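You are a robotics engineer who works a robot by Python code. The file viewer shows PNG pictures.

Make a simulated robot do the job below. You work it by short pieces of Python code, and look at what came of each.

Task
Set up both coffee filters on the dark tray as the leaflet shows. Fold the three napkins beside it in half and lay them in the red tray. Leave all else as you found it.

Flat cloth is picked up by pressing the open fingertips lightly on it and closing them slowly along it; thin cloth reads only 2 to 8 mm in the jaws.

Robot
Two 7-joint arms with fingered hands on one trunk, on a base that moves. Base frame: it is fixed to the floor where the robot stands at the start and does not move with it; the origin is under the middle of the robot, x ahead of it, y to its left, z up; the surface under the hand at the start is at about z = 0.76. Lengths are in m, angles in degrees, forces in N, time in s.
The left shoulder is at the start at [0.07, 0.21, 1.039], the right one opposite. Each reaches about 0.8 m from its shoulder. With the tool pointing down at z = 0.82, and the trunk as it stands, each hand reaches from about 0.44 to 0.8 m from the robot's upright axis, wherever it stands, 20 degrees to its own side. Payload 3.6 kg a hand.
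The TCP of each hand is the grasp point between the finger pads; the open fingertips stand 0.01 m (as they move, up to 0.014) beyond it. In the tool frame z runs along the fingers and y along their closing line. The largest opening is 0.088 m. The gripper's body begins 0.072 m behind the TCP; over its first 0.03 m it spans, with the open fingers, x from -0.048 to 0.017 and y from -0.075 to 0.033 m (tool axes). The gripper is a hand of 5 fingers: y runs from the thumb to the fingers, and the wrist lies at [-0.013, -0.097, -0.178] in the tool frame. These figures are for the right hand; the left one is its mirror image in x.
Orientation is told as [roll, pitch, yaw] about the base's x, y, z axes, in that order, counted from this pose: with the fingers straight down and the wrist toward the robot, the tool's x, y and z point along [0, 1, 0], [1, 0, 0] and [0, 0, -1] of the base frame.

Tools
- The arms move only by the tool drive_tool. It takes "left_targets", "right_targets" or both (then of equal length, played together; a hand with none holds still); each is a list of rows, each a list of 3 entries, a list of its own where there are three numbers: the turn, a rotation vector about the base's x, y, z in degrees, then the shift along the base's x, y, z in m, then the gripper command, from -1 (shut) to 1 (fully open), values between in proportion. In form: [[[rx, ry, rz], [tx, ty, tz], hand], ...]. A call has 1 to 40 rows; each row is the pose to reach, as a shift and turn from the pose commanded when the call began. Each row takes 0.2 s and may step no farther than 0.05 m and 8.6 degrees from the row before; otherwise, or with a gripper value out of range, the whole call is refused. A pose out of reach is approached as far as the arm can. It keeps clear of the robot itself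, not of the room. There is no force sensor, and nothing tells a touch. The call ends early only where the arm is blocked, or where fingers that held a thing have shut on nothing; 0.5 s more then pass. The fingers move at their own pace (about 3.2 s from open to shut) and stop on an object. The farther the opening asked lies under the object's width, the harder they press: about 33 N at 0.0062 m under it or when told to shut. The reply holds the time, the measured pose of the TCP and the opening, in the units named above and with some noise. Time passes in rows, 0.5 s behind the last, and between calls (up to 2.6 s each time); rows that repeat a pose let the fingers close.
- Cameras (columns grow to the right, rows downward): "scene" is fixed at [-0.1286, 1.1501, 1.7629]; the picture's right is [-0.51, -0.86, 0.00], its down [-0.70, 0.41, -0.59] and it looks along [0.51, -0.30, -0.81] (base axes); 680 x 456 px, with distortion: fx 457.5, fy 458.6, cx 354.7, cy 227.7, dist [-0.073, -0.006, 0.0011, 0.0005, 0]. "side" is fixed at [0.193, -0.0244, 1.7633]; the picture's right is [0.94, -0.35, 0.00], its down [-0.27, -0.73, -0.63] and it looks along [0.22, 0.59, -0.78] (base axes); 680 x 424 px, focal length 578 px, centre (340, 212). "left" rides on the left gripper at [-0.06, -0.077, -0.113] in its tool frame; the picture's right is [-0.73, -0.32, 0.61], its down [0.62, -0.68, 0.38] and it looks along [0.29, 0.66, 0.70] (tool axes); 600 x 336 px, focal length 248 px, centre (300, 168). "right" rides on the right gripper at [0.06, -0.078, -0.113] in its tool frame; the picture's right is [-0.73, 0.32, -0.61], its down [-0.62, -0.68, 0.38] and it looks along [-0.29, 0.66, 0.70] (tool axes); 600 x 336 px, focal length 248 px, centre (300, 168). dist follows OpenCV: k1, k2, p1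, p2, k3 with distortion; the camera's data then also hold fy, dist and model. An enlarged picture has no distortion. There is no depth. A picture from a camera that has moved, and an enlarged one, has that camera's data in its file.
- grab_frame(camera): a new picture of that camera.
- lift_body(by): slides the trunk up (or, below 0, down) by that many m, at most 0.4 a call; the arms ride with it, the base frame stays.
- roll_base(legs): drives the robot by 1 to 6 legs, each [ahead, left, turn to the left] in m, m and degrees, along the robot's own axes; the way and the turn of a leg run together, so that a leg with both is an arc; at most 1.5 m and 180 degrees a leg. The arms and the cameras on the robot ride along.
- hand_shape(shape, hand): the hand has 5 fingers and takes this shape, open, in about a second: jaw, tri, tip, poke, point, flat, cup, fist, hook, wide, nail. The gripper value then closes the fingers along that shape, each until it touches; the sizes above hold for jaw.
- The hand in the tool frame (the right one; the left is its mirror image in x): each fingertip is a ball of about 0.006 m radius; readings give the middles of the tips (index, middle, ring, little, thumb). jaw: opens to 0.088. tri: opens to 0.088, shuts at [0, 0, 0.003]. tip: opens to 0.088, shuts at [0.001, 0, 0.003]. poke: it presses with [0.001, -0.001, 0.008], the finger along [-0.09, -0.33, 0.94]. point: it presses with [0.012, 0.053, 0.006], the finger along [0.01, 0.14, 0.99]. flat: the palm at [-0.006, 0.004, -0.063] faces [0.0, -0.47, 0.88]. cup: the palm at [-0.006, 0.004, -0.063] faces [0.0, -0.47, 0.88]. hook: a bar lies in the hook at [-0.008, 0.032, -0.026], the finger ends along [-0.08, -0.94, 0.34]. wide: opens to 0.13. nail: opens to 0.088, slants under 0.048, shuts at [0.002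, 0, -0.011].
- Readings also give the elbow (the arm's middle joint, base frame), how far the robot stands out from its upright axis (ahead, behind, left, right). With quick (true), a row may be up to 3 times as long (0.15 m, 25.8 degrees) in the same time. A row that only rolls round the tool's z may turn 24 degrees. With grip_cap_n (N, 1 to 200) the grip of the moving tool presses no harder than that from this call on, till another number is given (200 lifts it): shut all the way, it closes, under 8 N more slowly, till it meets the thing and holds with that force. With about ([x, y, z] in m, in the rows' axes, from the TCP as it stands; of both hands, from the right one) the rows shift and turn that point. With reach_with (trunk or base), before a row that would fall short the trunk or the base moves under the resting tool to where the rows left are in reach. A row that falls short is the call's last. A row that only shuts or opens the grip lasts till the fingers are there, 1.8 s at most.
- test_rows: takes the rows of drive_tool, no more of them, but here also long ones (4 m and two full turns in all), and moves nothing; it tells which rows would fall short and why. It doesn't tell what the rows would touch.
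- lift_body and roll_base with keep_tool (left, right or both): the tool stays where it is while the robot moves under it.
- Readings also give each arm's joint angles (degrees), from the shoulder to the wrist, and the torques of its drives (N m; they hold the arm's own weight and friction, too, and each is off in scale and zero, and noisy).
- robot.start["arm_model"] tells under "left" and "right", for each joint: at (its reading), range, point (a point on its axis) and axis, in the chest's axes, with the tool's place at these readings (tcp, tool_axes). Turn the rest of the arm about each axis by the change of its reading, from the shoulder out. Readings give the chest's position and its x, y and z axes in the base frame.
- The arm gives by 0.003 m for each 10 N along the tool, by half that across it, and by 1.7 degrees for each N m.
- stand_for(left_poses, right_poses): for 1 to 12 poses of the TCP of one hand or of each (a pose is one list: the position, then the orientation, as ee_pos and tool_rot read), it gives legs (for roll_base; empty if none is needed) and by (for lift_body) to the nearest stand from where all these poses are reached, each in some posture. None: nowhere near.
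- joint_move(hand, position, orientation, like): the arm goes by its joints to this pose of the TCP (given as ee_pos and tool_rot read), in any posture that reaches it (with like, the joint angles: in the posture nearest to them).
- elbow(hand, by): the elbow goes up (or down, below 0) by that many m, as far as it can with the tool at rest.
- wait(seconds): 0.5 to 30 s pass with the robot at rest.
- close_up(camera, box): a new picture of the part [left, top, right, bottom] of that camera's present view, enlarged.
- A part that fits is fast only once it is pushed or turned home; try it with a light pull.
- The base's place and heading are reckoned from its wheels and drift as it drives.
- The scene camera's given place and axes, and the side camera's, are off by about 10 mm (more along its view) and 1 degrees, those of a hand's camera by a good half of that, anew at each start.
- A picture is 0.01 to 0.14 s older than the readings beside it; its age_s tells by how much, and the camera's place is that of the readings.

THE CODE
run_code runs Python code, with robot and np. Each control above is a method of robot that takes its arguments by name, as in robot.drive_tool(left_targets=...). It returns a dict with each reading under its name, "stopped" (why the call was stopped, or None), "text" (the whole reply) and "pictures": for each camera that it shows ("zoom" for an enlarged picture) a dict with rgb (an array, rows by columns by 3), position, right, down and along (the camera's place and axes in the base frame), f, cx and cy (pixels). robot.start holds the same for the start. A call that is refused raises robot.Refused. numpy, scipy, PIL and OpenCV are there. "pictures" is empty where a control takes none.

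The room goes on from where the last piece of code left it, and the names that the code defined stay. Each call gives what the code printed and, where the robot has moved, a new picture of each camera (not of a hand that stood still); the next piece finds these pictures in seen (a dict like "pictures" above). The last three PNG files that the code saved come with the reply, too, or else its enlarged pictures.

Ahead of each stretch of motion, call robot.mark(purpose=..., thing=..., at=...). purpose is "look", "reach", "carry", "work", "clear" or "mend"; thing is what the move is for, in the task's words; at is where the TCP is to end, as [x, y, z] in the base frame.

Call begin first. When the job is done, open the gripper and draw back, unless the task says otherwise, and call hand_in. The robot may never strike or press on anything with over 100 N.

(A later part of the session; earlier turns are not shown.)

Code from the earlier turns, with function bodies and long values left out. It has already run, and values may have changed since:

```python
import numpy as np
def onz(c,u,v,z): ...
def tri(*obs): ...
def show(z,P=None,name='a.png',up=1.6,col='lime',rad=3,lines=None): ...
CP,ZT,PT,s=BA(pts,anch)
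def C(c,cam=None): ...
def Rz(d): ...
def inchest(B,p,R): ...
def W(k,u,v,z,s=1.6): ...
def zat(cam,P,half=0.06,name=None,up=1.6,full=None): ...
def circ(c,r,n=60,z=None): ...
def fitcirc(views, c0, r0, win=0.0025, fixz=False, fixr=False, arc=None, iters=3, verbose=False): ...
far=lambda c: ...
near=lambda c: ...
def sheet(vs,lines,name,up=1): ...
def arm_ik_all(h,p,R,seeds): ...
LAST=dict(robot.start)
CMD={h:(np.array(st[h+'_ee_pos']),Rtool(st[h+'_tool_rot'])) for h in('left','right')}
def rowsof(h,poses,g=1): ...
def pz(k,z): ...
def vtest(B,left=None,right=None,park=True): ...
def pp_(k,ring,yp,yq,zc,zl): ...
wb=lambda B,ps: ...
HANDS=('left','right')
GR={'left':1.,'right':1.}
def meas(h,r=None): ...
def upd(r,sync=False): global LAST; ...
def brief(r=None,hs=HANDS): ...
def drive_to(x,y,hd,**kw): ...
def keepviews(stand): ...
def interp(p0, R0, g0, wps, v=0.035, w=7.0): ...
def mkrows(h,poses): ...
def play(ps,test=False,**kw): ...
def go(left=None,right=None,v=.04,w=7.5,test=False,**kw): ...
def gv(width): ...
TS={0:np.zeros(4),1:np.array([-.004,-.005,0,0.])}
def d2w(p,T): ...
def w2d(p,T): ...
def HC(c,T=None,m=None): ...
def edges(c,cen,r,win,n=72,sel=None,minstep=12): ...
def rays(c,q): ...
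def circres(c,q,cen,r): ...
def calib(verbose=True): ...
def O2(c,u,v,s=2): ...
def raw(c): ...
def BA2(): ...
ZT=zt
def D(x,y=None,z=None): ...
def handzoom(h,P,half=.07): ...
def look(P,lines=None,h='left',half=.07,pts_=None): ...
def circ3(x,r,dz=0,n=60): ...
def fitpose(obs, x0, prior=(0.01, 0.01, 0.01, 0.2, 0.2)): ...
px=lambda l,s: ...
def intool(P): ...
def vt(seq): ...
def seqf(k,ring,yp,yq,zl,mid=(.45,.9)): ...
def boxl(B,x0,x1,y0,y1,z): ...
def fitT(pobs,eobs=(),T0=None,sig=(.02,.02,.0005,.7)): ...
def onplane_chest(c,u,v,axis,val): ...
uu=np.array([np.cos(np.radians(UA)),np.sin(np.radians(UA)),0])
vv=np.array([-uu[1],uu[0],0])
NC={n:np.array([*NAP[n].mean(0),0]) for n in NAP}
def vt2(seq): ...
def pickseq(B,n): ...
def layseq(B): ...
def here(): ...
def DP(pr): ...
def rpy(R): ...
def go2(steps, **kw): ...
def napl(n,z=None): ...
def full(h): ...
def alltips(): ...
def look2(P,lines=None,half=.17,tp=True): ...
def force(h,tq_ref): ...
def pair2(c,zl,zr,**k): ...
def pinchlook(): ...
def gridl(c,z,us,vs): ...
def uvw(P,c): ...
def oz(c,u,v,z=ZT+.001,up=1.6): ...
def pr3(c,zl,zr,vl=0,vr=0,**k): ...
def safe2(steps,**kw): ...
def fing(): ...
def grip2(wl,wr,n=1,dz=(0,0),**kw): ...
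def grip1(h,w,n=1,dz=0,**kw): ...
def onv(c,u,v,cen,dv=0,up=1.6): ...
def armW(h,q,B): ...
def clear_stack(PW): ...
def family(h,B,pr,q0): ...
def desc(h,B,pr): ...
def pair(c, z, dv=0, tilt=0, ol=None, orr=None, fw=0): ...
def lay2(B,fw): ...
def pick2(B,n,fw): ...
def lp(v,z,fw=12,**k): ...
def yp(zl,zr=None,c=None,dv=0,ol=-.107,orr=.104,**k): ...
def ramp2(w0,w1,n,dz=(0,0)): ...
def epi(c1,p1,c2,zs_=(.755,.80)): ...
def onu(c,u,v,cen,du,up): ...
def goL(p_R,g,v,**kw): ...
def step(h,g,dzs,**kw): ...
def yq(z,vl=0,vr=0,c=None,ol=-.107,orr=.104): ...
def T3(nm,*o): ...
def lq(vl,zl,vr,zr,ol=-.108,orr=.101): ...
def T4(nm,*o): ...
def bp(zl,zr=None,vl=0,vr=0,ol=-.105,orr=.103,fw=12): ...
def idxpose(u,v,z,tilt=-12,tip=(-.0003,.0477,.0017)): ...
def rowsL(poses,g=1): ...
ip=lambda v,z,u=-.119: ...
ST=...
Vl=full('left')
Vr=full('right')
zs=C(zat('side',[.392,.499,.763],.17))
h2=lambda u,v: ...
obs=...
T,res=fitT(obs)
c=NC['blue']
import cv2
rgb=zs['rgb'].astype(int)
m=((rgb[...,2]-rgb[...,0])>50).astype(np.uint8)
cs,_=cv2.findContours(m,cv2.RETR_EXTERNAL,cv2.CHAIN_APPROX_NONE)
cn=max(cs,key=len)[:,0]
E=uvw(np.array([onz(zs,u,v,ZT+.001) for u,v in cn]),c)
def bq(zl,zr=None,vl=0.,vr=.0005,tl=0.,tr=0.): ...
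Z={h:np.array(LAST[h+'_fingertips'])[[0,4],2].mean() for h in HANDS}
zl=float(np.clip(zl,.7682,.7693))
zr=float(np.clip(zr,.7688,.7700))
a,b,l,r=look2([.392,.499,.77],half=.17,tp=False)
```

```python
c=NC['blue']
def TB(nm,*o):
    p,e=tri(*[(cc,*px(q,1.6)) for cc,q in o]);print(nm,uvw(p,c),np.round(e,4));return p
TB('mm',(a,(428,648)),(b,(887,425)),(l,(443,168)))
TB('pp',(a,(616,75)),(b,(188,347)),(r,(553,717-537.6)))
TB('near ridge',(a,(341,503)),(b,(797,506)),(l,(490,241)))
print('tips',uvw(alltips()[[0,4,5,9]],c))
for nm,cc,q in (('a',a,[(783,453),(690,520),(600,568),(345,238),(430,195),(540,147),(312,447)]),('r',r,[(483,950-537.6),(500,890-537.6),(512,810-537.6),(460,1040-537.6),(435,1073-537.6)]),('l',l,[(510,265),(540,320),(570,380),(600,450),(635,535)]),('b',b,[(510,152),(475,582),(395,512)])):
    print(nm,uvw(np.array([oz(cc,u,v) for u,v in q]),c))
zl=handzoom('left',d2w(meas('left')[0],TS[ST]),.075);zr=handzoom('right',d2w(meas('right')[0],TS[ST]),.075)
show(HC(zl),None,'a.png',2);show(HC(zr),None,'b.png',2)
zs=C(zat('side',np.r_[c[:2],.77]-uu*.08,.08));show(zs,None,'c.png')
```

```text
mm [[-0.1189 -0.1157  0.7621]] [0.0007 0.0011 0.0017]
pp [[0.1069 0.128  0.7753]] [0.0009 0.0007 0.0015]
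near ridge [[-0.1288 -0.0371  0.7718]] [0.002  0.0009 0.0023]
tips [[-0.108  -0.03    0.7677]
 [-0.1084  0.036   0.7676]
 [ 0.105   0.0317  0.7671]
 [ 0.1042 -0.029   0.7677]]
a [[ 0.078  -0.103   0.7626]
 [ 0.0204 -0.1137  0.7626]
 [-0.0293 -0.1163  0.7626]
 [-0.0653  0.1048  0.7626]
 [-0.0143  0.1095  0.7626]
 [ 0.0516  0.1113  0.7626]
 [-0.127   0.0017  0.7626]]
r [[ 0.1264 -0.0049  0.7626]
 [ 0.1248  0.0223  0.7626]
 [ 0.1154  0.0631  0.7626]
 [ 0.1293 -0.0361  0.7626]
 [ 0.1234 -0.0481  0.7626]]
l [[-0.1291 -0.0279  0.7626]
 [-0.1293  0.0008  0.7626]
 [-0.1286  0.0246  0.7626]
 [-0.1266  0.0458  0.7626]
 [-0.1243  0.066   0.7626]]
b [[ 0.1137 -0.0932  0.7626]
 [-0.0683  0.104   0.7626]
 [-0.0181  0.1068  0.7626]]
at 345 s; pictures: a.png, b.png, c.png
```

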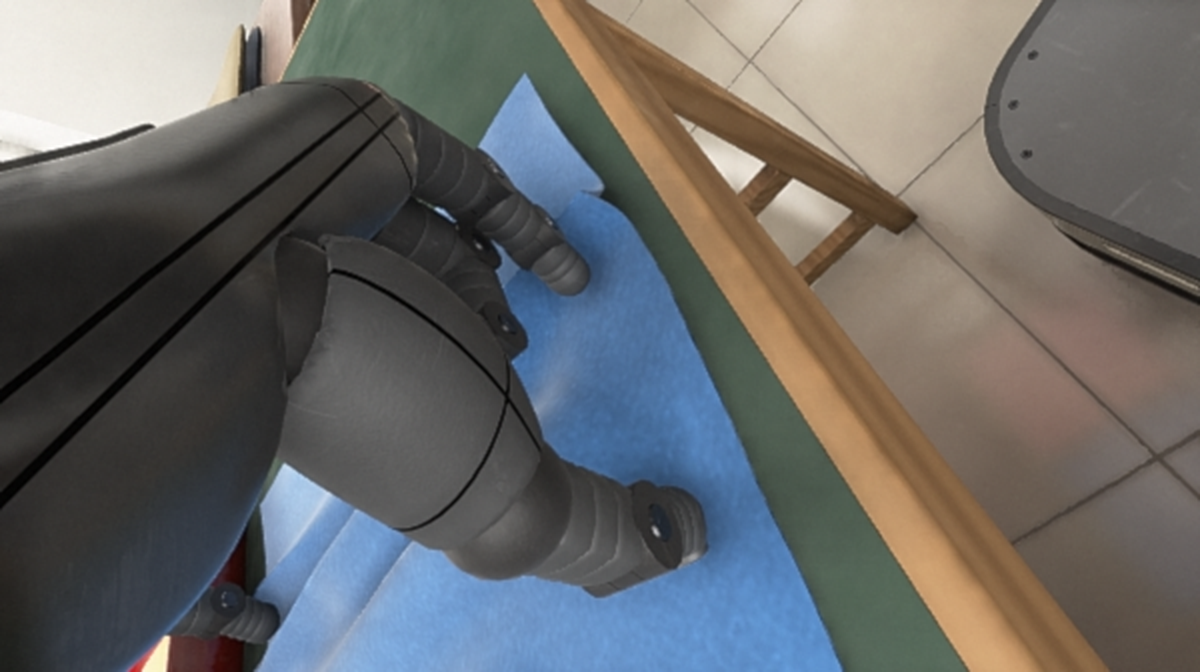

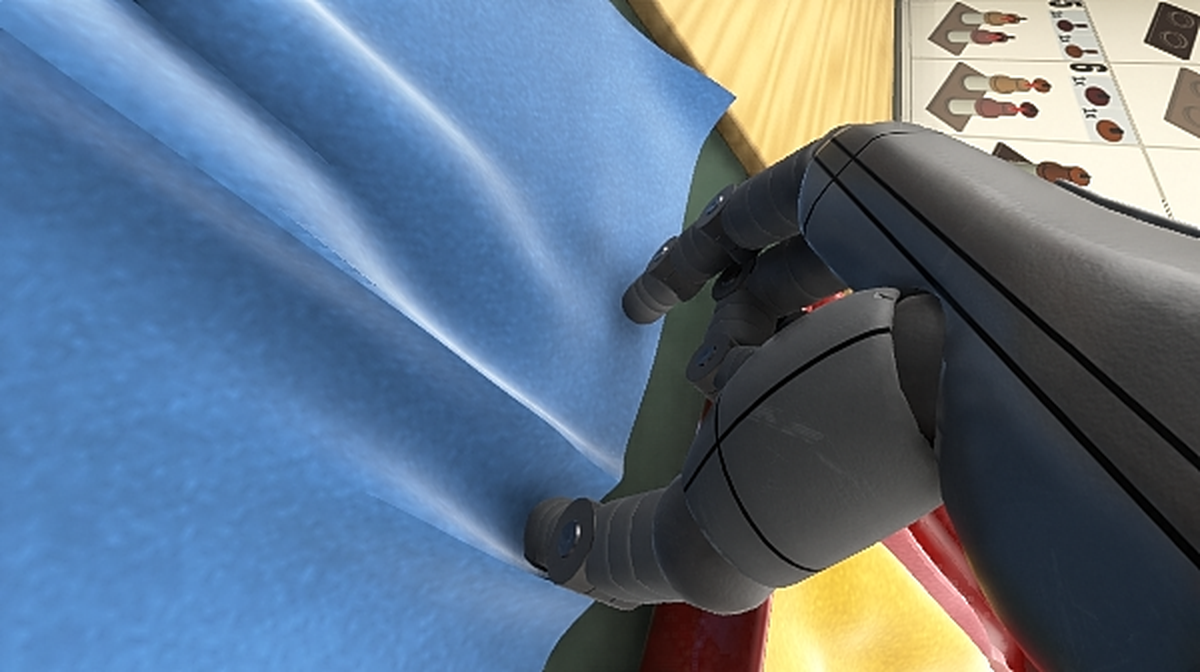

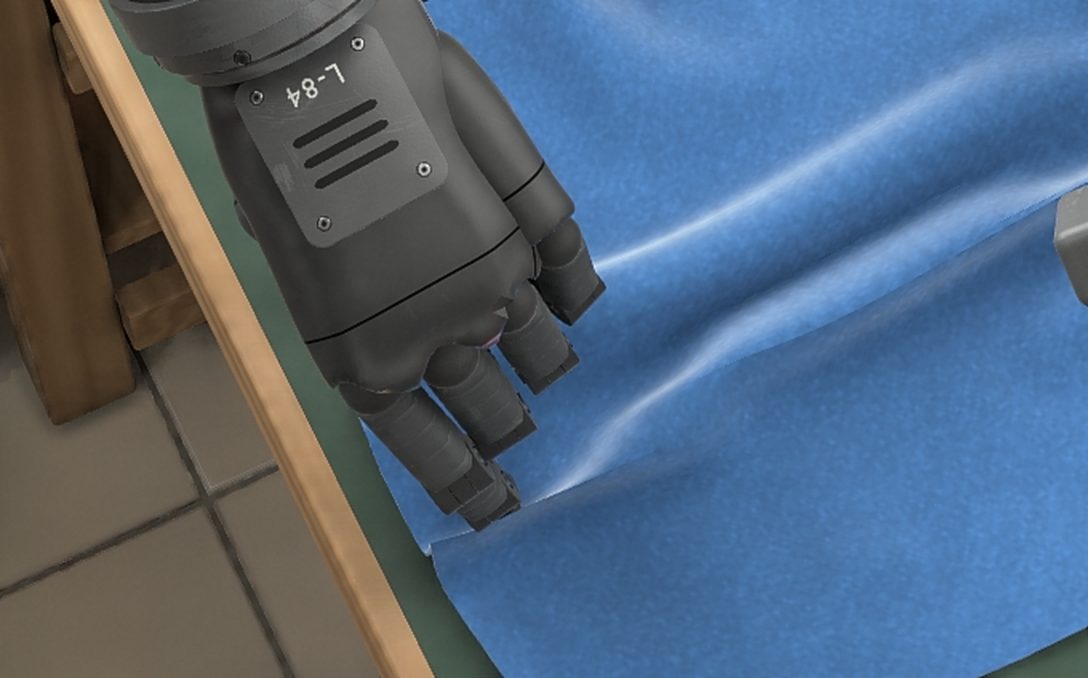

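```python
def trace(nm,c1,q1,c2,q2):
    # match two polylines by ray distance
    Q2=np.vstack([np.linspace(q2[i],q2[i+1],25) for i in range(len(q2)-1)])
    for q in q1:
        best=min(((tri((c1,*px(q,1.6)),(c2,*px(tuple(w),1.6)))) for w in Q2),key=lambda t:np.sum(t[1]))
        print(nm,q,uvw(best[0],c),np.round(best[1],4))
for nm,q in(('main',[(341,503),(390,484),(420,466),(445,440),(480,414),(520,392),(560,372),(640,336),(700,304)]),('2nd',[(425,372),(470,350),(520,325),(600,277)])):
    print(nm);print(uvw(np.array([oz(a,u,v,.773) for u,v in q]),c))
trace('main',a,[(480,414),(520,392),(560,372),(640,336),(700,304)],b,[(405,212),(450,245),(500,280),(560,322),(600,355)])
trace('2nd',a,[(470,350),(520,325),(600,277)],b,[(400,272),(450,308),(510,348),(570,390)])
zs=C(zat('side',np.r_[c[:2],.77],.14))
L=[np.array([np.r_[c[:2],.7626]+uu*u+vv*v for v in(-.125,.125)]) for u in(-.1,-.075,-.05,0,.05,.1)]+[np.array([np.r_[c[:2],.7626]+uu*u+vv*v for u in(-.125,.125)]) for v in(-.1,-.05,0,.05,.1)]
show(zs,None,'a.png',lines=L)
zs2=C(zat('scene',np.r_[c[:2],.77],.14));show(zs2,None,'b.png',lines=L)
zr=handzoom('right',np.r_[c[:2],.77]-uu*.03,.12);show(HC(zr),None,'c.png',2)
```

```text
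main
[[-0.1272 -0.0367  0.773 ]
 [-0.1023 -0.0381  0.773 ]
 [-0.0855 -0.0359  0.773 ]
 [-0.069  -0.0287  0.773 ]
 [-0.0478 -0.0236  0.773 ]
 [-0.025  -0.0214  0.773 ]
 [-0.0023 -0.0203  0.773 ]
 [ 0.0427 -0.0199  0.773 ]
 [ 0.0785 -0.0171  0.773 ]]
2nd
[[-0.0623  0.0093  0.773 ]
 [-0.0371  0.0106  0.773 ]
 [-0.0085  0.0124  0.773 ]
 [ 0.0404  0.0194  0.773 ]]
main (480, 414) [[-0.033  -0.0219  0.7801]] [0.0162 0.0162]
main (520, 392) [[-0.021  -0.0228  0.7792]] [0.0054 0.0054]
main (560, 372) [[-0.0036 -0.023   0.7788]] [0.0002 0.0002]
main (640, 336) [[ 0.0421 -0.021   0.7753]] [0.0001 0.0001]
main (700, 304) [[ 0.0785 -0.0174  0.7737]] [0.0002 0.0002]
2nd (470, 350) [[-0.032   0.0071  0.7842]] [0.0075 0.0075]
2nd (520, 325) [[-0.0106  0.0075  0.7825]] [0.0002 0.0002]
2nd (600, 277) [[0.0377 0.0147 0.782 ]] [0. 0.]
at 345 s; pictures: a.png, b.png, c.png
```

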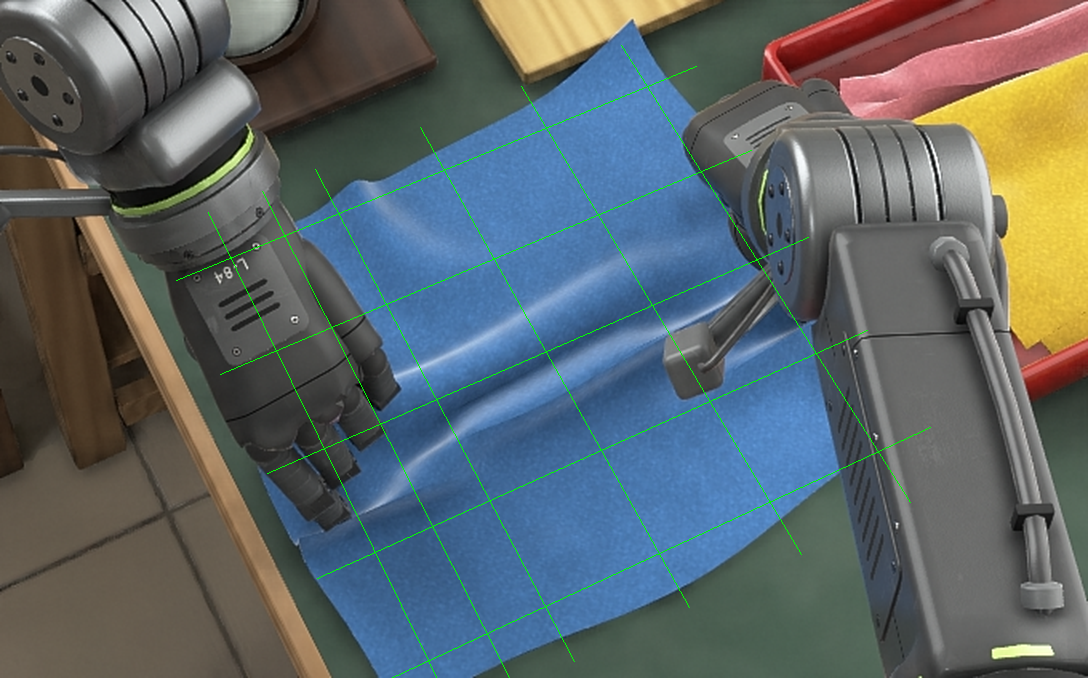

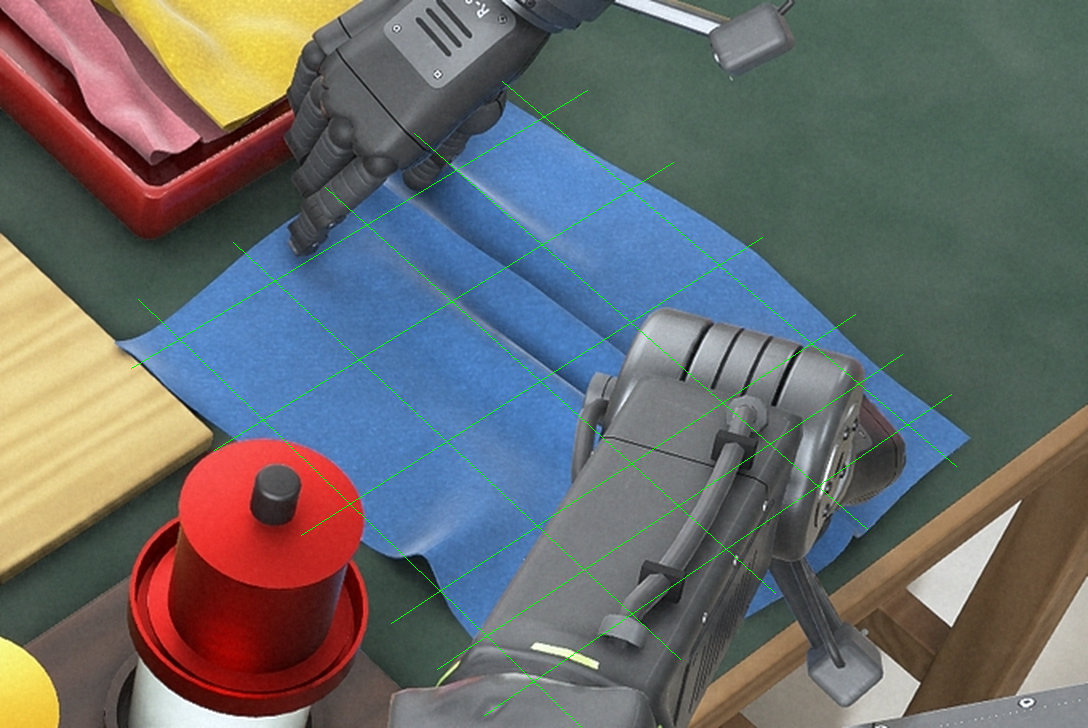

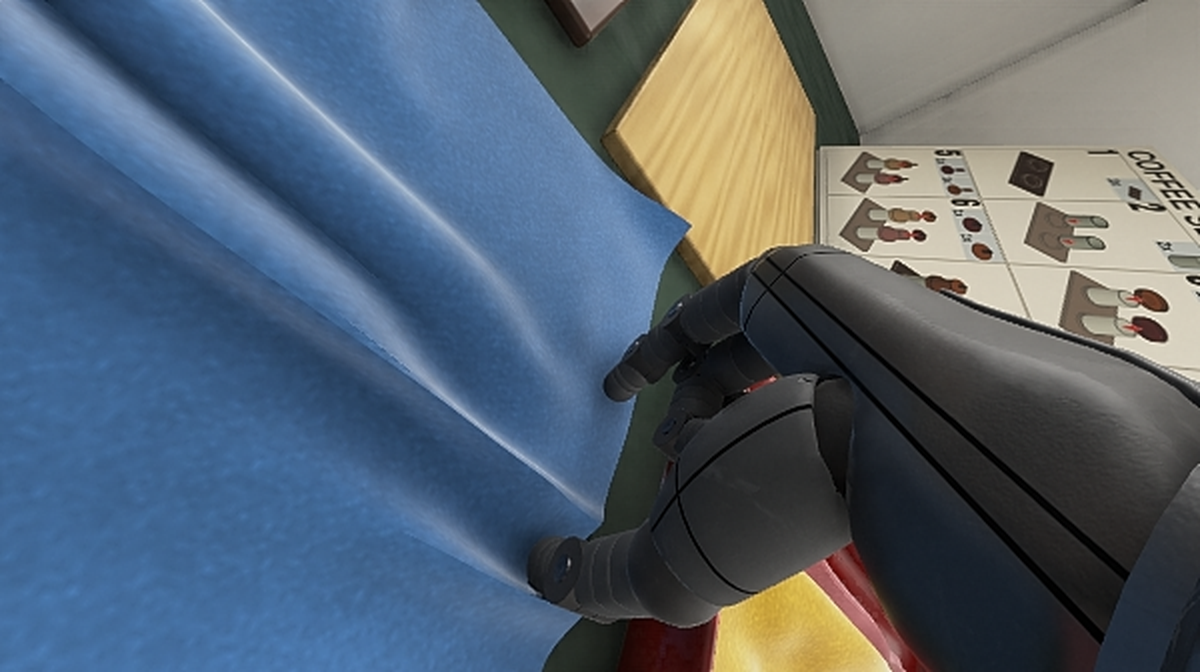

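```python
def bl(u,v,z,tilt=0.): return pair(NC['blue'],z+TS[ST][2],dv=v,tilt=tilt,fw=12,ol=u,orr=.103)[0]
robot.mark(purpose='reach',thing='blue napkin',at=[float(x) for x in DP(bl(-.070,-.008,.7715))[0]])
GR['left']=gv(.052)
go(left=[(*DP(bl(-.108,.0,.779)),gv(.052),.01),(*DP(bl(-.100,-.002,.790)),gv(.068),.015),(*DP(bl(-.078,-.008,.792)),gv(.068),.012),(*DP(bl(-.070,-.008,.784)),gv(.068),.012),(*DP(bl(-.070,-.008,.7715)),gv(.068),.007)])
brief();fing();print('tips',uvw(alltips()[[0,4,5,9]],c))
a,b,l,r=look2([.392,.499,.77],half=.15,tp=False)
```

```text
t 346.7 stopped None base [-0.0198, 0.3316, 22.7] chest [-0.0177, 0.3275, 1.1486]
  left [0.327, 0.4931, 0.771] [12.0, -0.3, -83.1] w 0.0683 cmd [0.3274 0.4934 0.7715] q [69.8, 39.5, -104.9, 111.8, 76.7, -33.5, -39.0] elb [0.116, 0.798, 1.054]
  right [0.4991, 0.5226, 0.7709] [-11.8, -0.4, 96.8] w 0.0426 cmd [0.4989 0.524  0.7708] q [57.3, 26.8, -78.0, 82.3, 66.2, -43.9, -26.2] elb [0.394, 0.148, 0.999]
left z 0.771 w 0.0683 idx [0.0008 0.0401 0.0042] mid [ 0.0074 -0.0034 -0.0406] th [-0.0008 -0.0413  0.0017] F [-1.6  0.2 -1.1]
right z 0.7709 w 0.0426 idx [0.0003 0.0269 0.0031] mid [-0.0073 -0.0037 -0.04  ] th [-0.0003 -0.0284  0.0028] F [-2.1 -2.8  3.2]
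tips [[-0.0687 -0.0483  0.7676]
 [-0.0709  0.0331  0.7692]
 [ 0.1043  0.0276  0.7683]
 [ 0.1048 -0.0277  0.7683]]
at 347 s; pictures: scene, right, left, side, a.png, b.png, c.png
```

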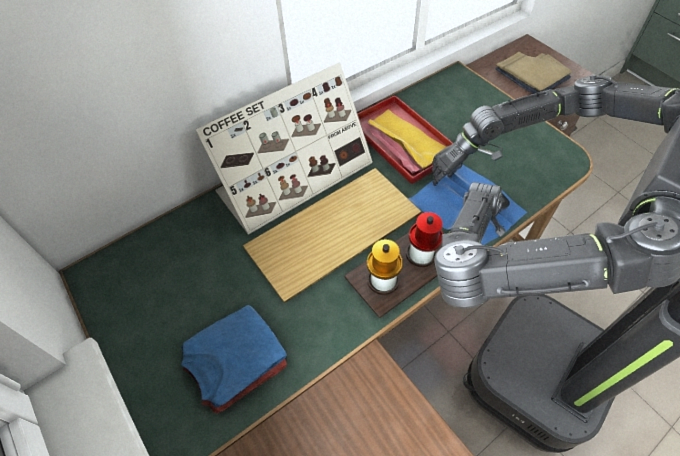

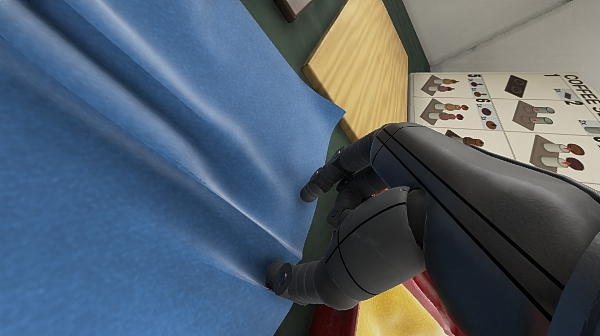

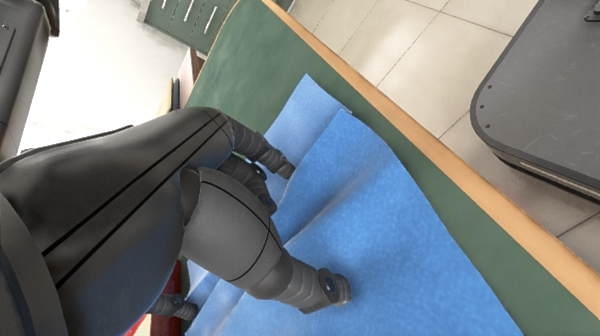

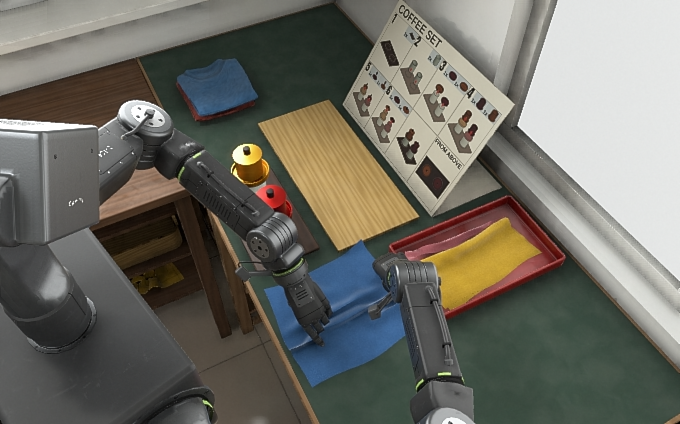

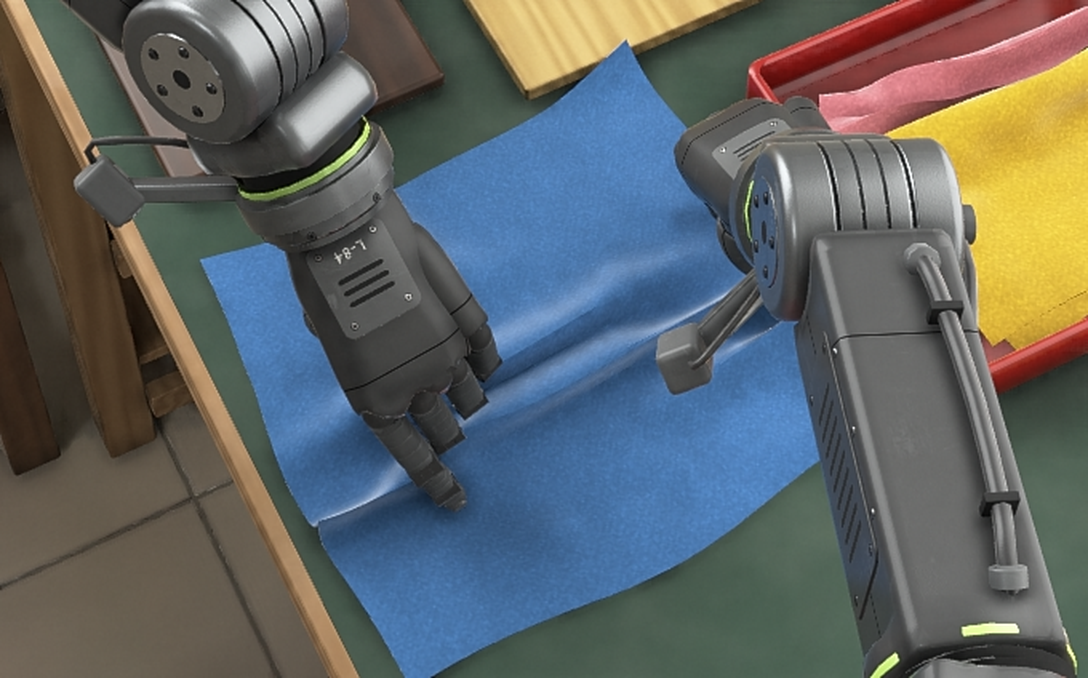

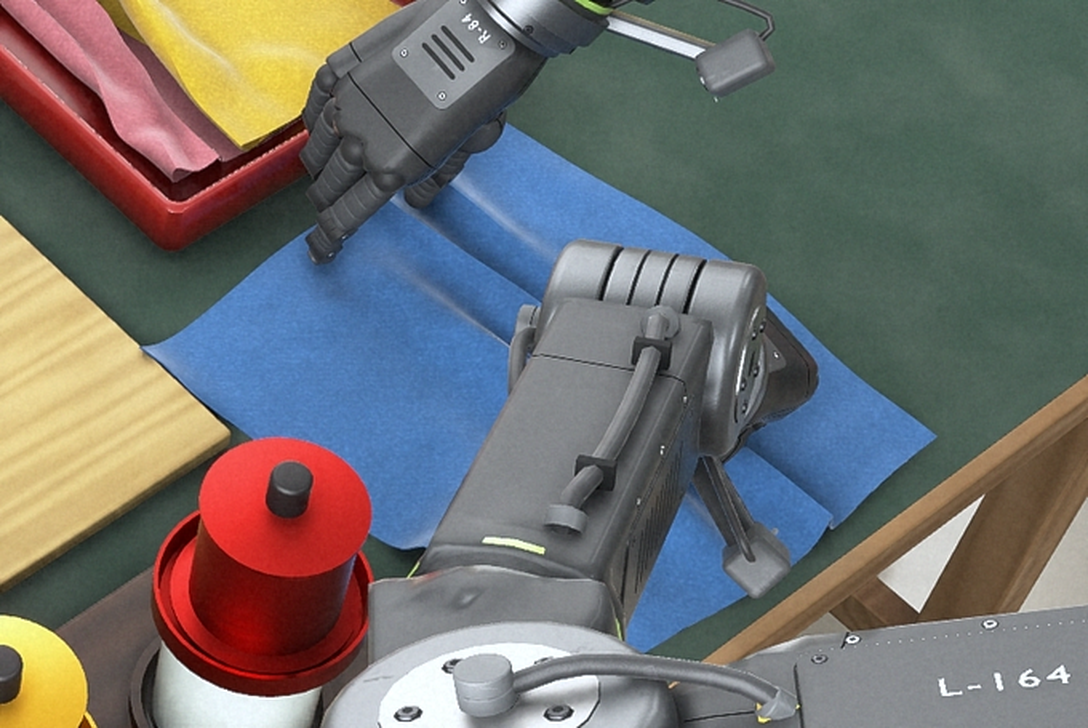

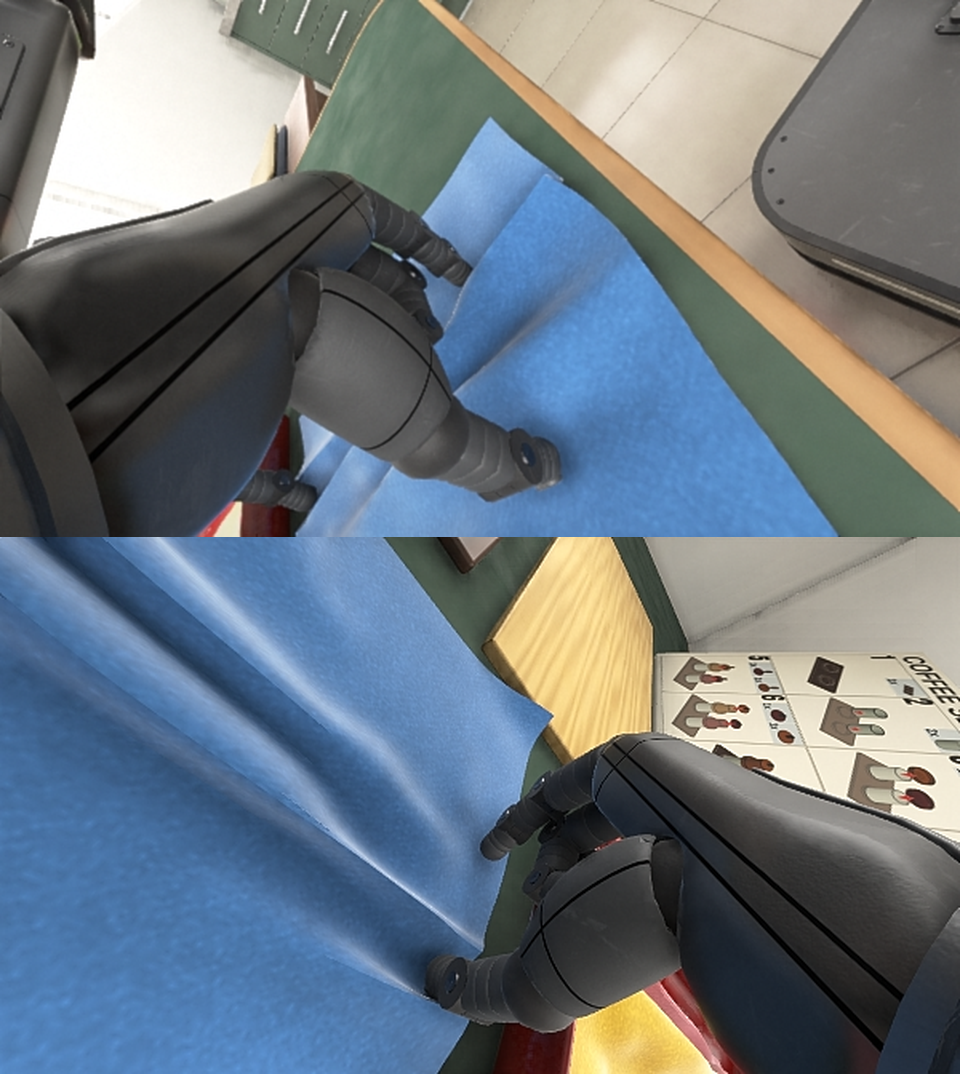

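```python
print('edge',uvw(np.array([oz(a,u,v) for u,v in [(201,259),(262,243),(397,190),(500,135),(575,92),(232,340),(265,420),(292,480),(322,545),(370,618),(402,677),(600,594),(700,553),(815,465)]]),c))
TB('near ridge',(a,(316,524)),(b,(830,527)),(l,(562,181)))
for nm,q in(('main',[(316,524),(370,503),(410,483),(500,425),(560,395),(650,335),(730,300)]),('2nd',[(300,470),(340,435),(500,355),(560,322),(600,298)])):
    print(nm);print(uvw(np.array([oz(a,u,v,.773) for u,v in q]),c))
zl=handzoom('left',d2w(meas('left')[0],TS[ST]),.06);zr=handzoom('right',d2w(meas('right')[0],TS[ST])-uu*.03,.07)
show(HC(zl),None,'a.png',2);show(HC(zr),None,'b.png',2)
zs=C(zat('side',np.r_[c[:2],.77]-uu*.02,.09));show(zs,None,'c.png')
```

```text
edge [[-0.121   0.1119  0.7626]
 [-0.0926  0.1074  0.7626]
 [-0.0251  0.1063  0.7626]
 [ 0.0315  0.1128  0.7626]
 [ 0.0747  0.1193  0.7626]
 [-0.124   0.0665  0.7626]
 [-0.1259  0.0231  0.7626]
 [-0.1264 -0.0086  0.7626]
 [-0.1267 -0.0419  0.7626]
 [-0.1216 -0.0806  0.7626]
 [-0.1202 -0.1096  0.7626]
 [-0.0312 -0.1134  0.7626]
 [ 0.015  -0.1158  0.7626]
 [ 0.0791 -0.102   0.7626]]
near ridge [[-0.1277 -0.0367  0.7723]] [0.0013 0.0003 0.0015]
main
[[-0.1265 -0.0368  0.773 ]
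 [-0.1022 -0.0381  0.773 ]
 [-0.0832 -0.0372  0.773 ]
 [-0.037  -0.0295  0.773 ]
 [-0.0072 -0.0281  0.773 ]
 [ 0.0419 -0.0191  0.773 ]
 [ 0.0823 -0.0192  0.773 ]]
2nd
[[-0.1229 -0.0109  0.773 ]
 [-0.101  -0.0033  0.773 ]
 [-0.0221  0.0013  0.773 ]
 [ 0.009   0.0044  0.773 ]
 [ 0.0306  0.0074  0.773 ]]
at 347 s; pictures: a.png, b.png, c.png
```

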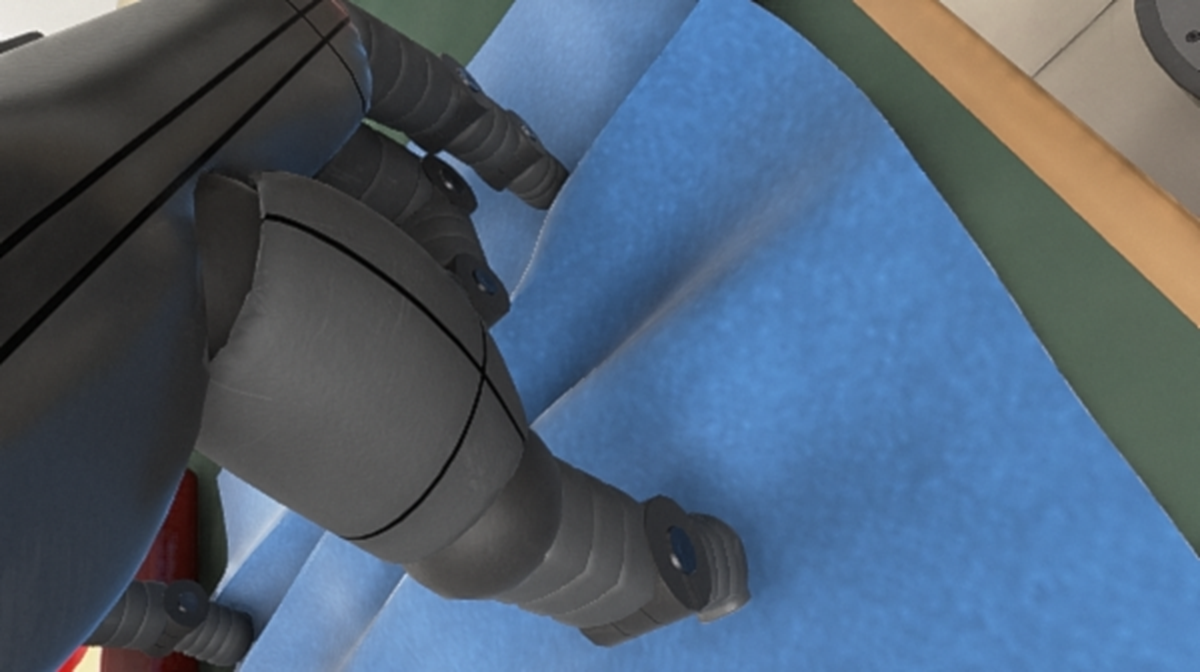

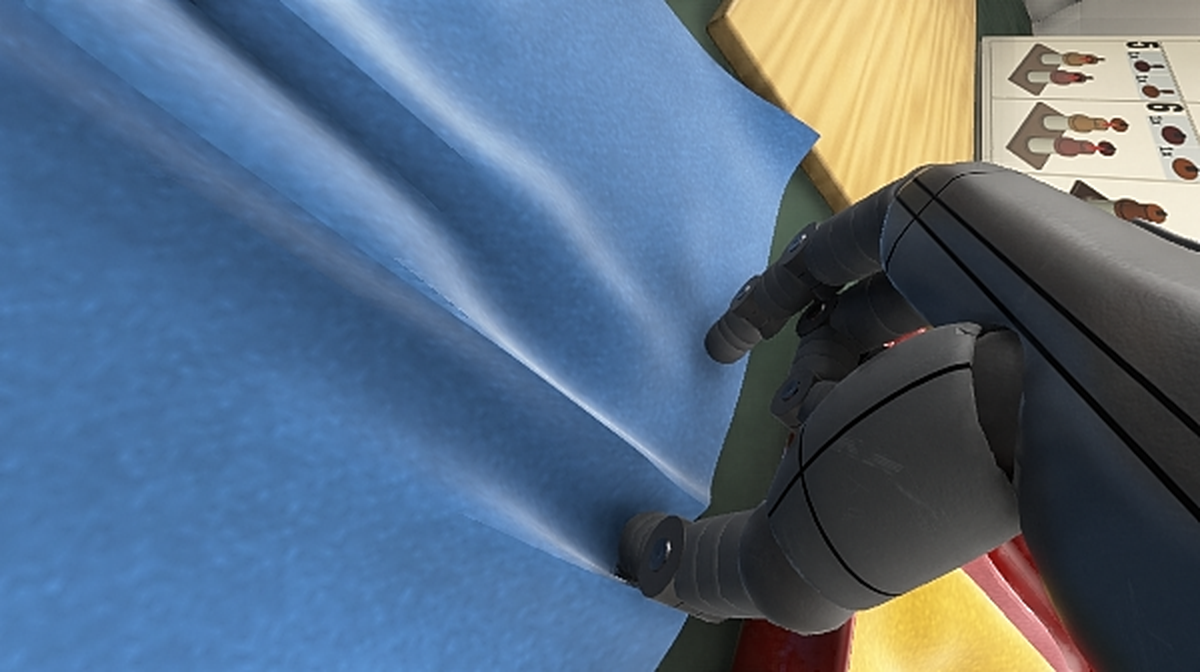

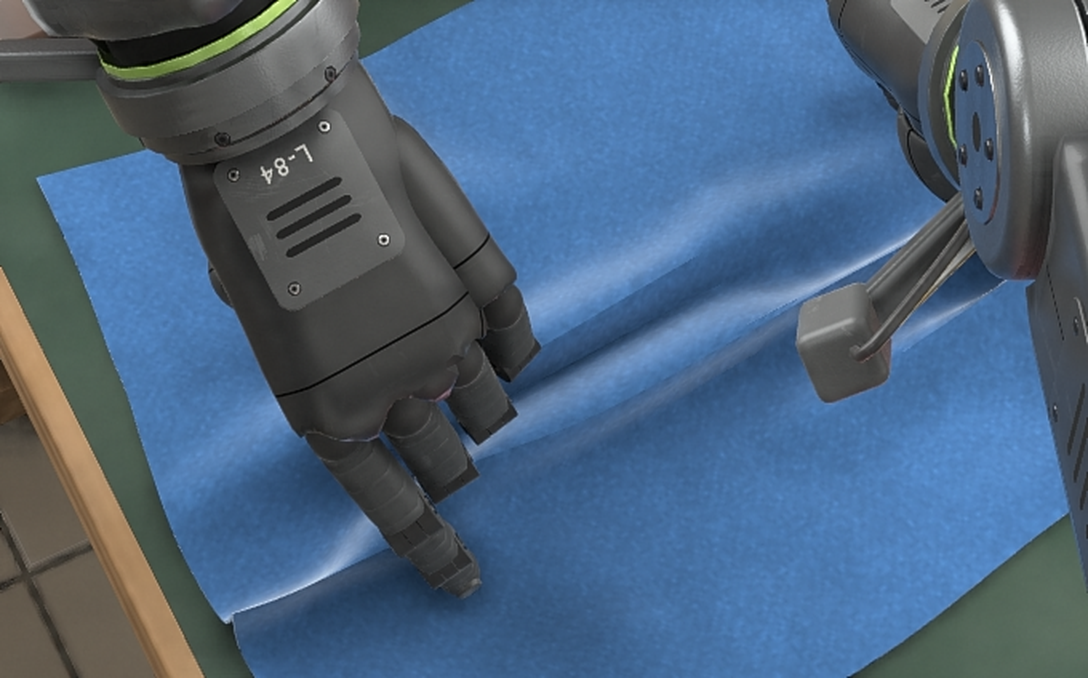

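```python
def br(u,v,z,tilt=0.): return pair(NC['blue'],z+TS[ST][2],dv=v,tilt=tilt,fw=12,ol=-.1,orr=u)[1]
robot.mark(purpose='work',thing='blue napkin',at=[float(x) for x in DP(br(.1035,.008,.7706))[0]])
GR['right']=gv(.042)
safe2([((bl(-.070,-.008,.7715,.4),br(.1035,.007,.7725,1.)),(gv(.068),gv(.042)),.01),((bl(-.070,-.008,.7712,.8),br(.1035,.008,.7706,2.5)),(gv(.068),gv(.042)),.01)],grip_cap_n=8)
fing();print('tips',uvw(alltips()[[0,4,5,9]],c))
grip2(0,0,1,grip_cap_n=8)
a,b,l,r=look2([.392,.499,.77],half=.15,tp=False)
```

```text
left z 0.7706 w 0.0683 idx [0.0008 0.0401 0.0042] mid [ 0.0074 -0.0034 -0.0406] th [-0.0008 -0.0413  0.0017] F [-3.   3.1  1.3]
right z 0.7717 w 0.0386 idx [0.0002 0.025  0.0026] mid [-0.0073 -0.0037 -0.04  ] th [ 0.0008 -0.0271  0.0027] F [-3.5 -3.2  6.4]
tips [[-0.0686 -0.049   0.7674]
 [-0.0708  0.0324  0.7686]
 [ 0.1037  0.0322  0.7686]
 [ 0.1031 -0.0199  0.7701]]
t 351.7 stopped None
left z 0.7718 w 0.0 idx [-0.0005  0.0028  0.0037] mid [ 0.0073 -0.0031 -0.0448] th [-0.0003 -0.0075  0.0038] F [-2.2  2.8  2.1]
right z 0.7712 w 0.0 idx [0.0054 0.0001 0.0026] mid [-0.0065 -0.0022 -0.0495] th [-0.0026  0.0025  0.0012] F [-0.2  0.8  3.7]
at 354 s; pictures: scene, right, left, side, a.png, b.png, c.png
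```

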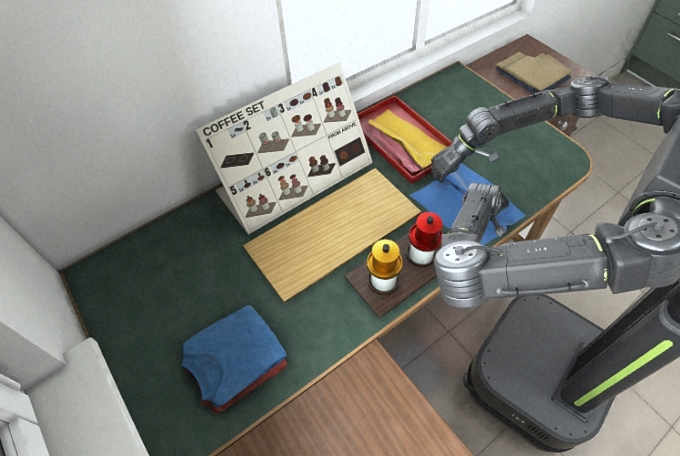

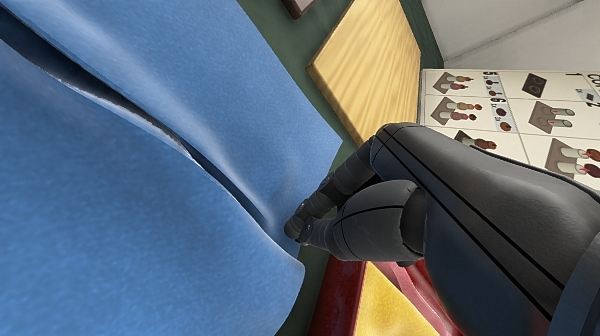

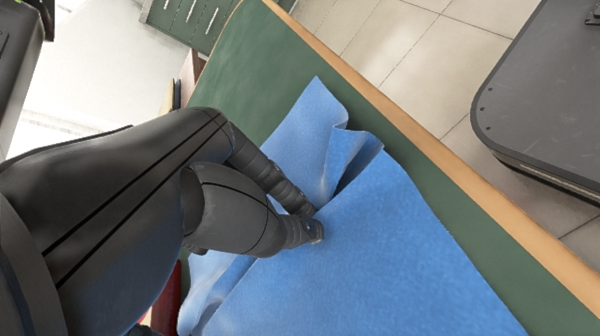

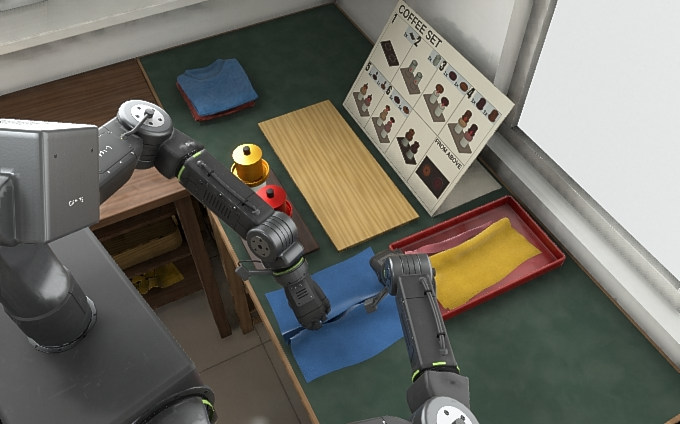

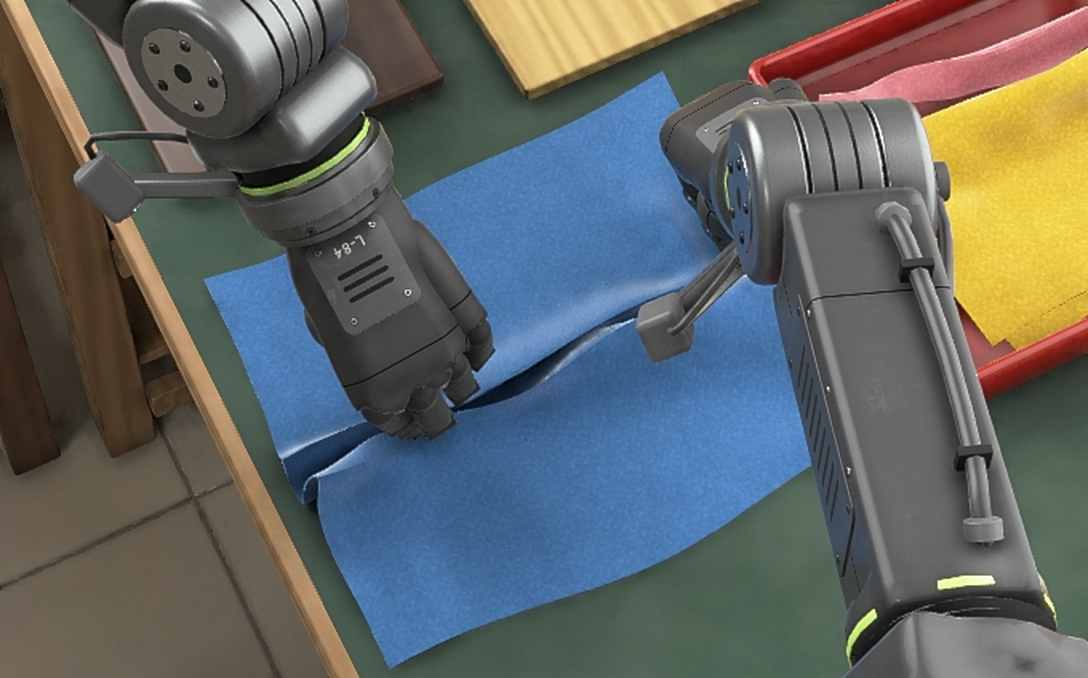

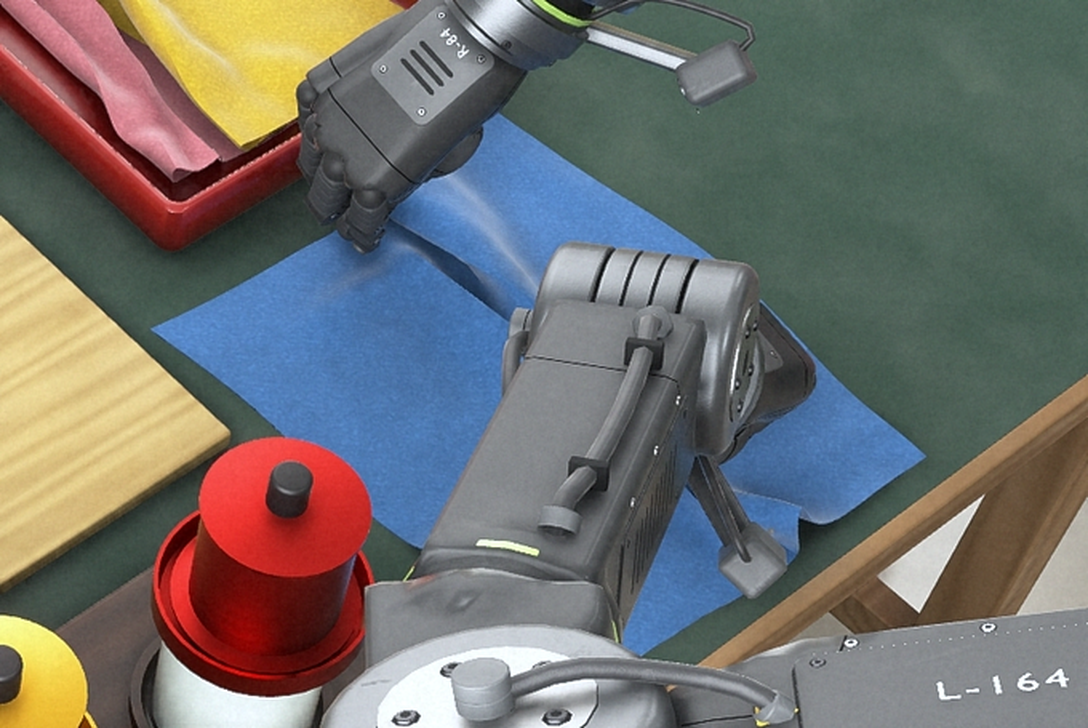

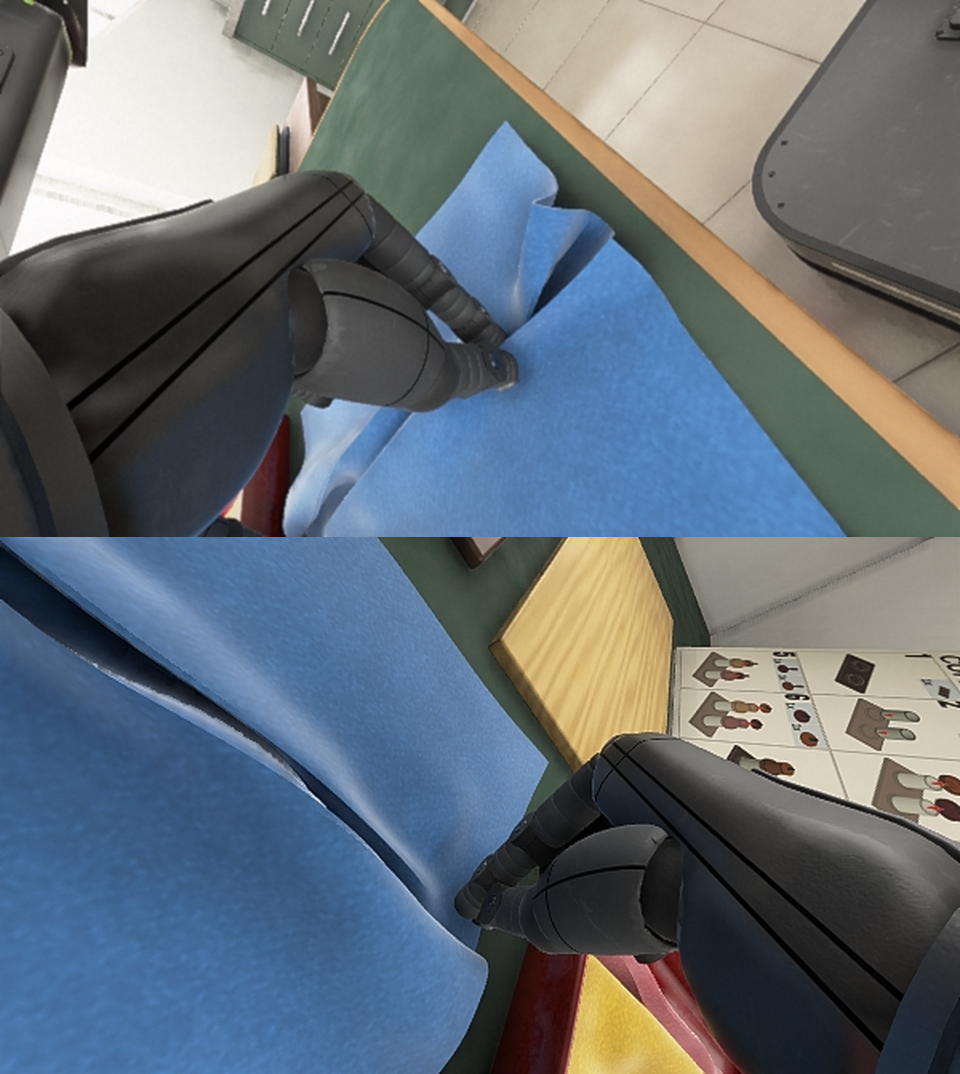

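```python
print('tips',uvw(alltips()[[0,4,5,9]],c))
TB('mm',(a,(390,667)),(b,(925,457)),(l,(506,120)))
TB('pp',(a,(663,71)),(b,(151,328)),(r,(548,763-537.6)))
print('edge',uvw(np.array([oz(a,u,v) for u,v in [(205,279),(285,257),(410,197),(540,136),(500,625),(600,590),(700,540),(808,466)]]),c))
print('r',uvw(np.array([oz(r,u,v-537.6) for u,v in [(478,948),(487,965),(480,1000),(445,1070),(520,820)]]),c))
print('b',uvw(np.array([oz(b,u,v) for u,v in [(500,113),(333,232)]]),c))
zl=handzoom('left',d2w(meas('left')[0],TS[ST]),.04);zr=handzoom('right',d2w(meas('right')[0],TS[ST]),.05)
show(HC(zl),None,'a.png',2);show(HC(zr),None,'b.png',2)
zs=C(zat('scene',np.r_[c[:2],.77]+uu*.07,.08));show(zs,None,'c.png')
```

```text
tips [[-0.0701 -0.0102  0.7684]
 [-0.0699  0.0001  0.7682]
 [ 0.0984  0.0089  0.7678]
 [ 0.1059  0.0114  0.7708]]
mm [[-0.1237 -0.1034  0.7629]] [0.0008 0.001  0.0014]
pp [[0.1195 0.1108 0.7631]] [0.0012 0.0008 0.002 ]
edge [[-0.1232  0.1012  0.7626]
 [-0.086   0.0958  0.7626]
 [-0.0212  0.1001  0.7626]
 [ 0.0483  0.1039  0.7626]
 [-0.0746 -0.1072  0.7626]
 [-0.0304 -0.1118  0.7626]
 [ 0.0178 -0.1106  0.7626]
 [ 0.0761 -0.1011  0.7626]]
r [[ 0.1227 -0.0005  0.7626]
 [ 0.1302 -0.0033  0.7626]
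 [ 0.1328 -0.0155  0.7626]
 [ 0.1282 -0.0403  0.7626]
 [ 0.1186  0.0638  0.7626]]
b [[ 0.1212 -0.096   0.7626]
 [ 0.1131  0.0121  0.7626]]
at 359 s; pictures: a.png, b.png, c.png
```

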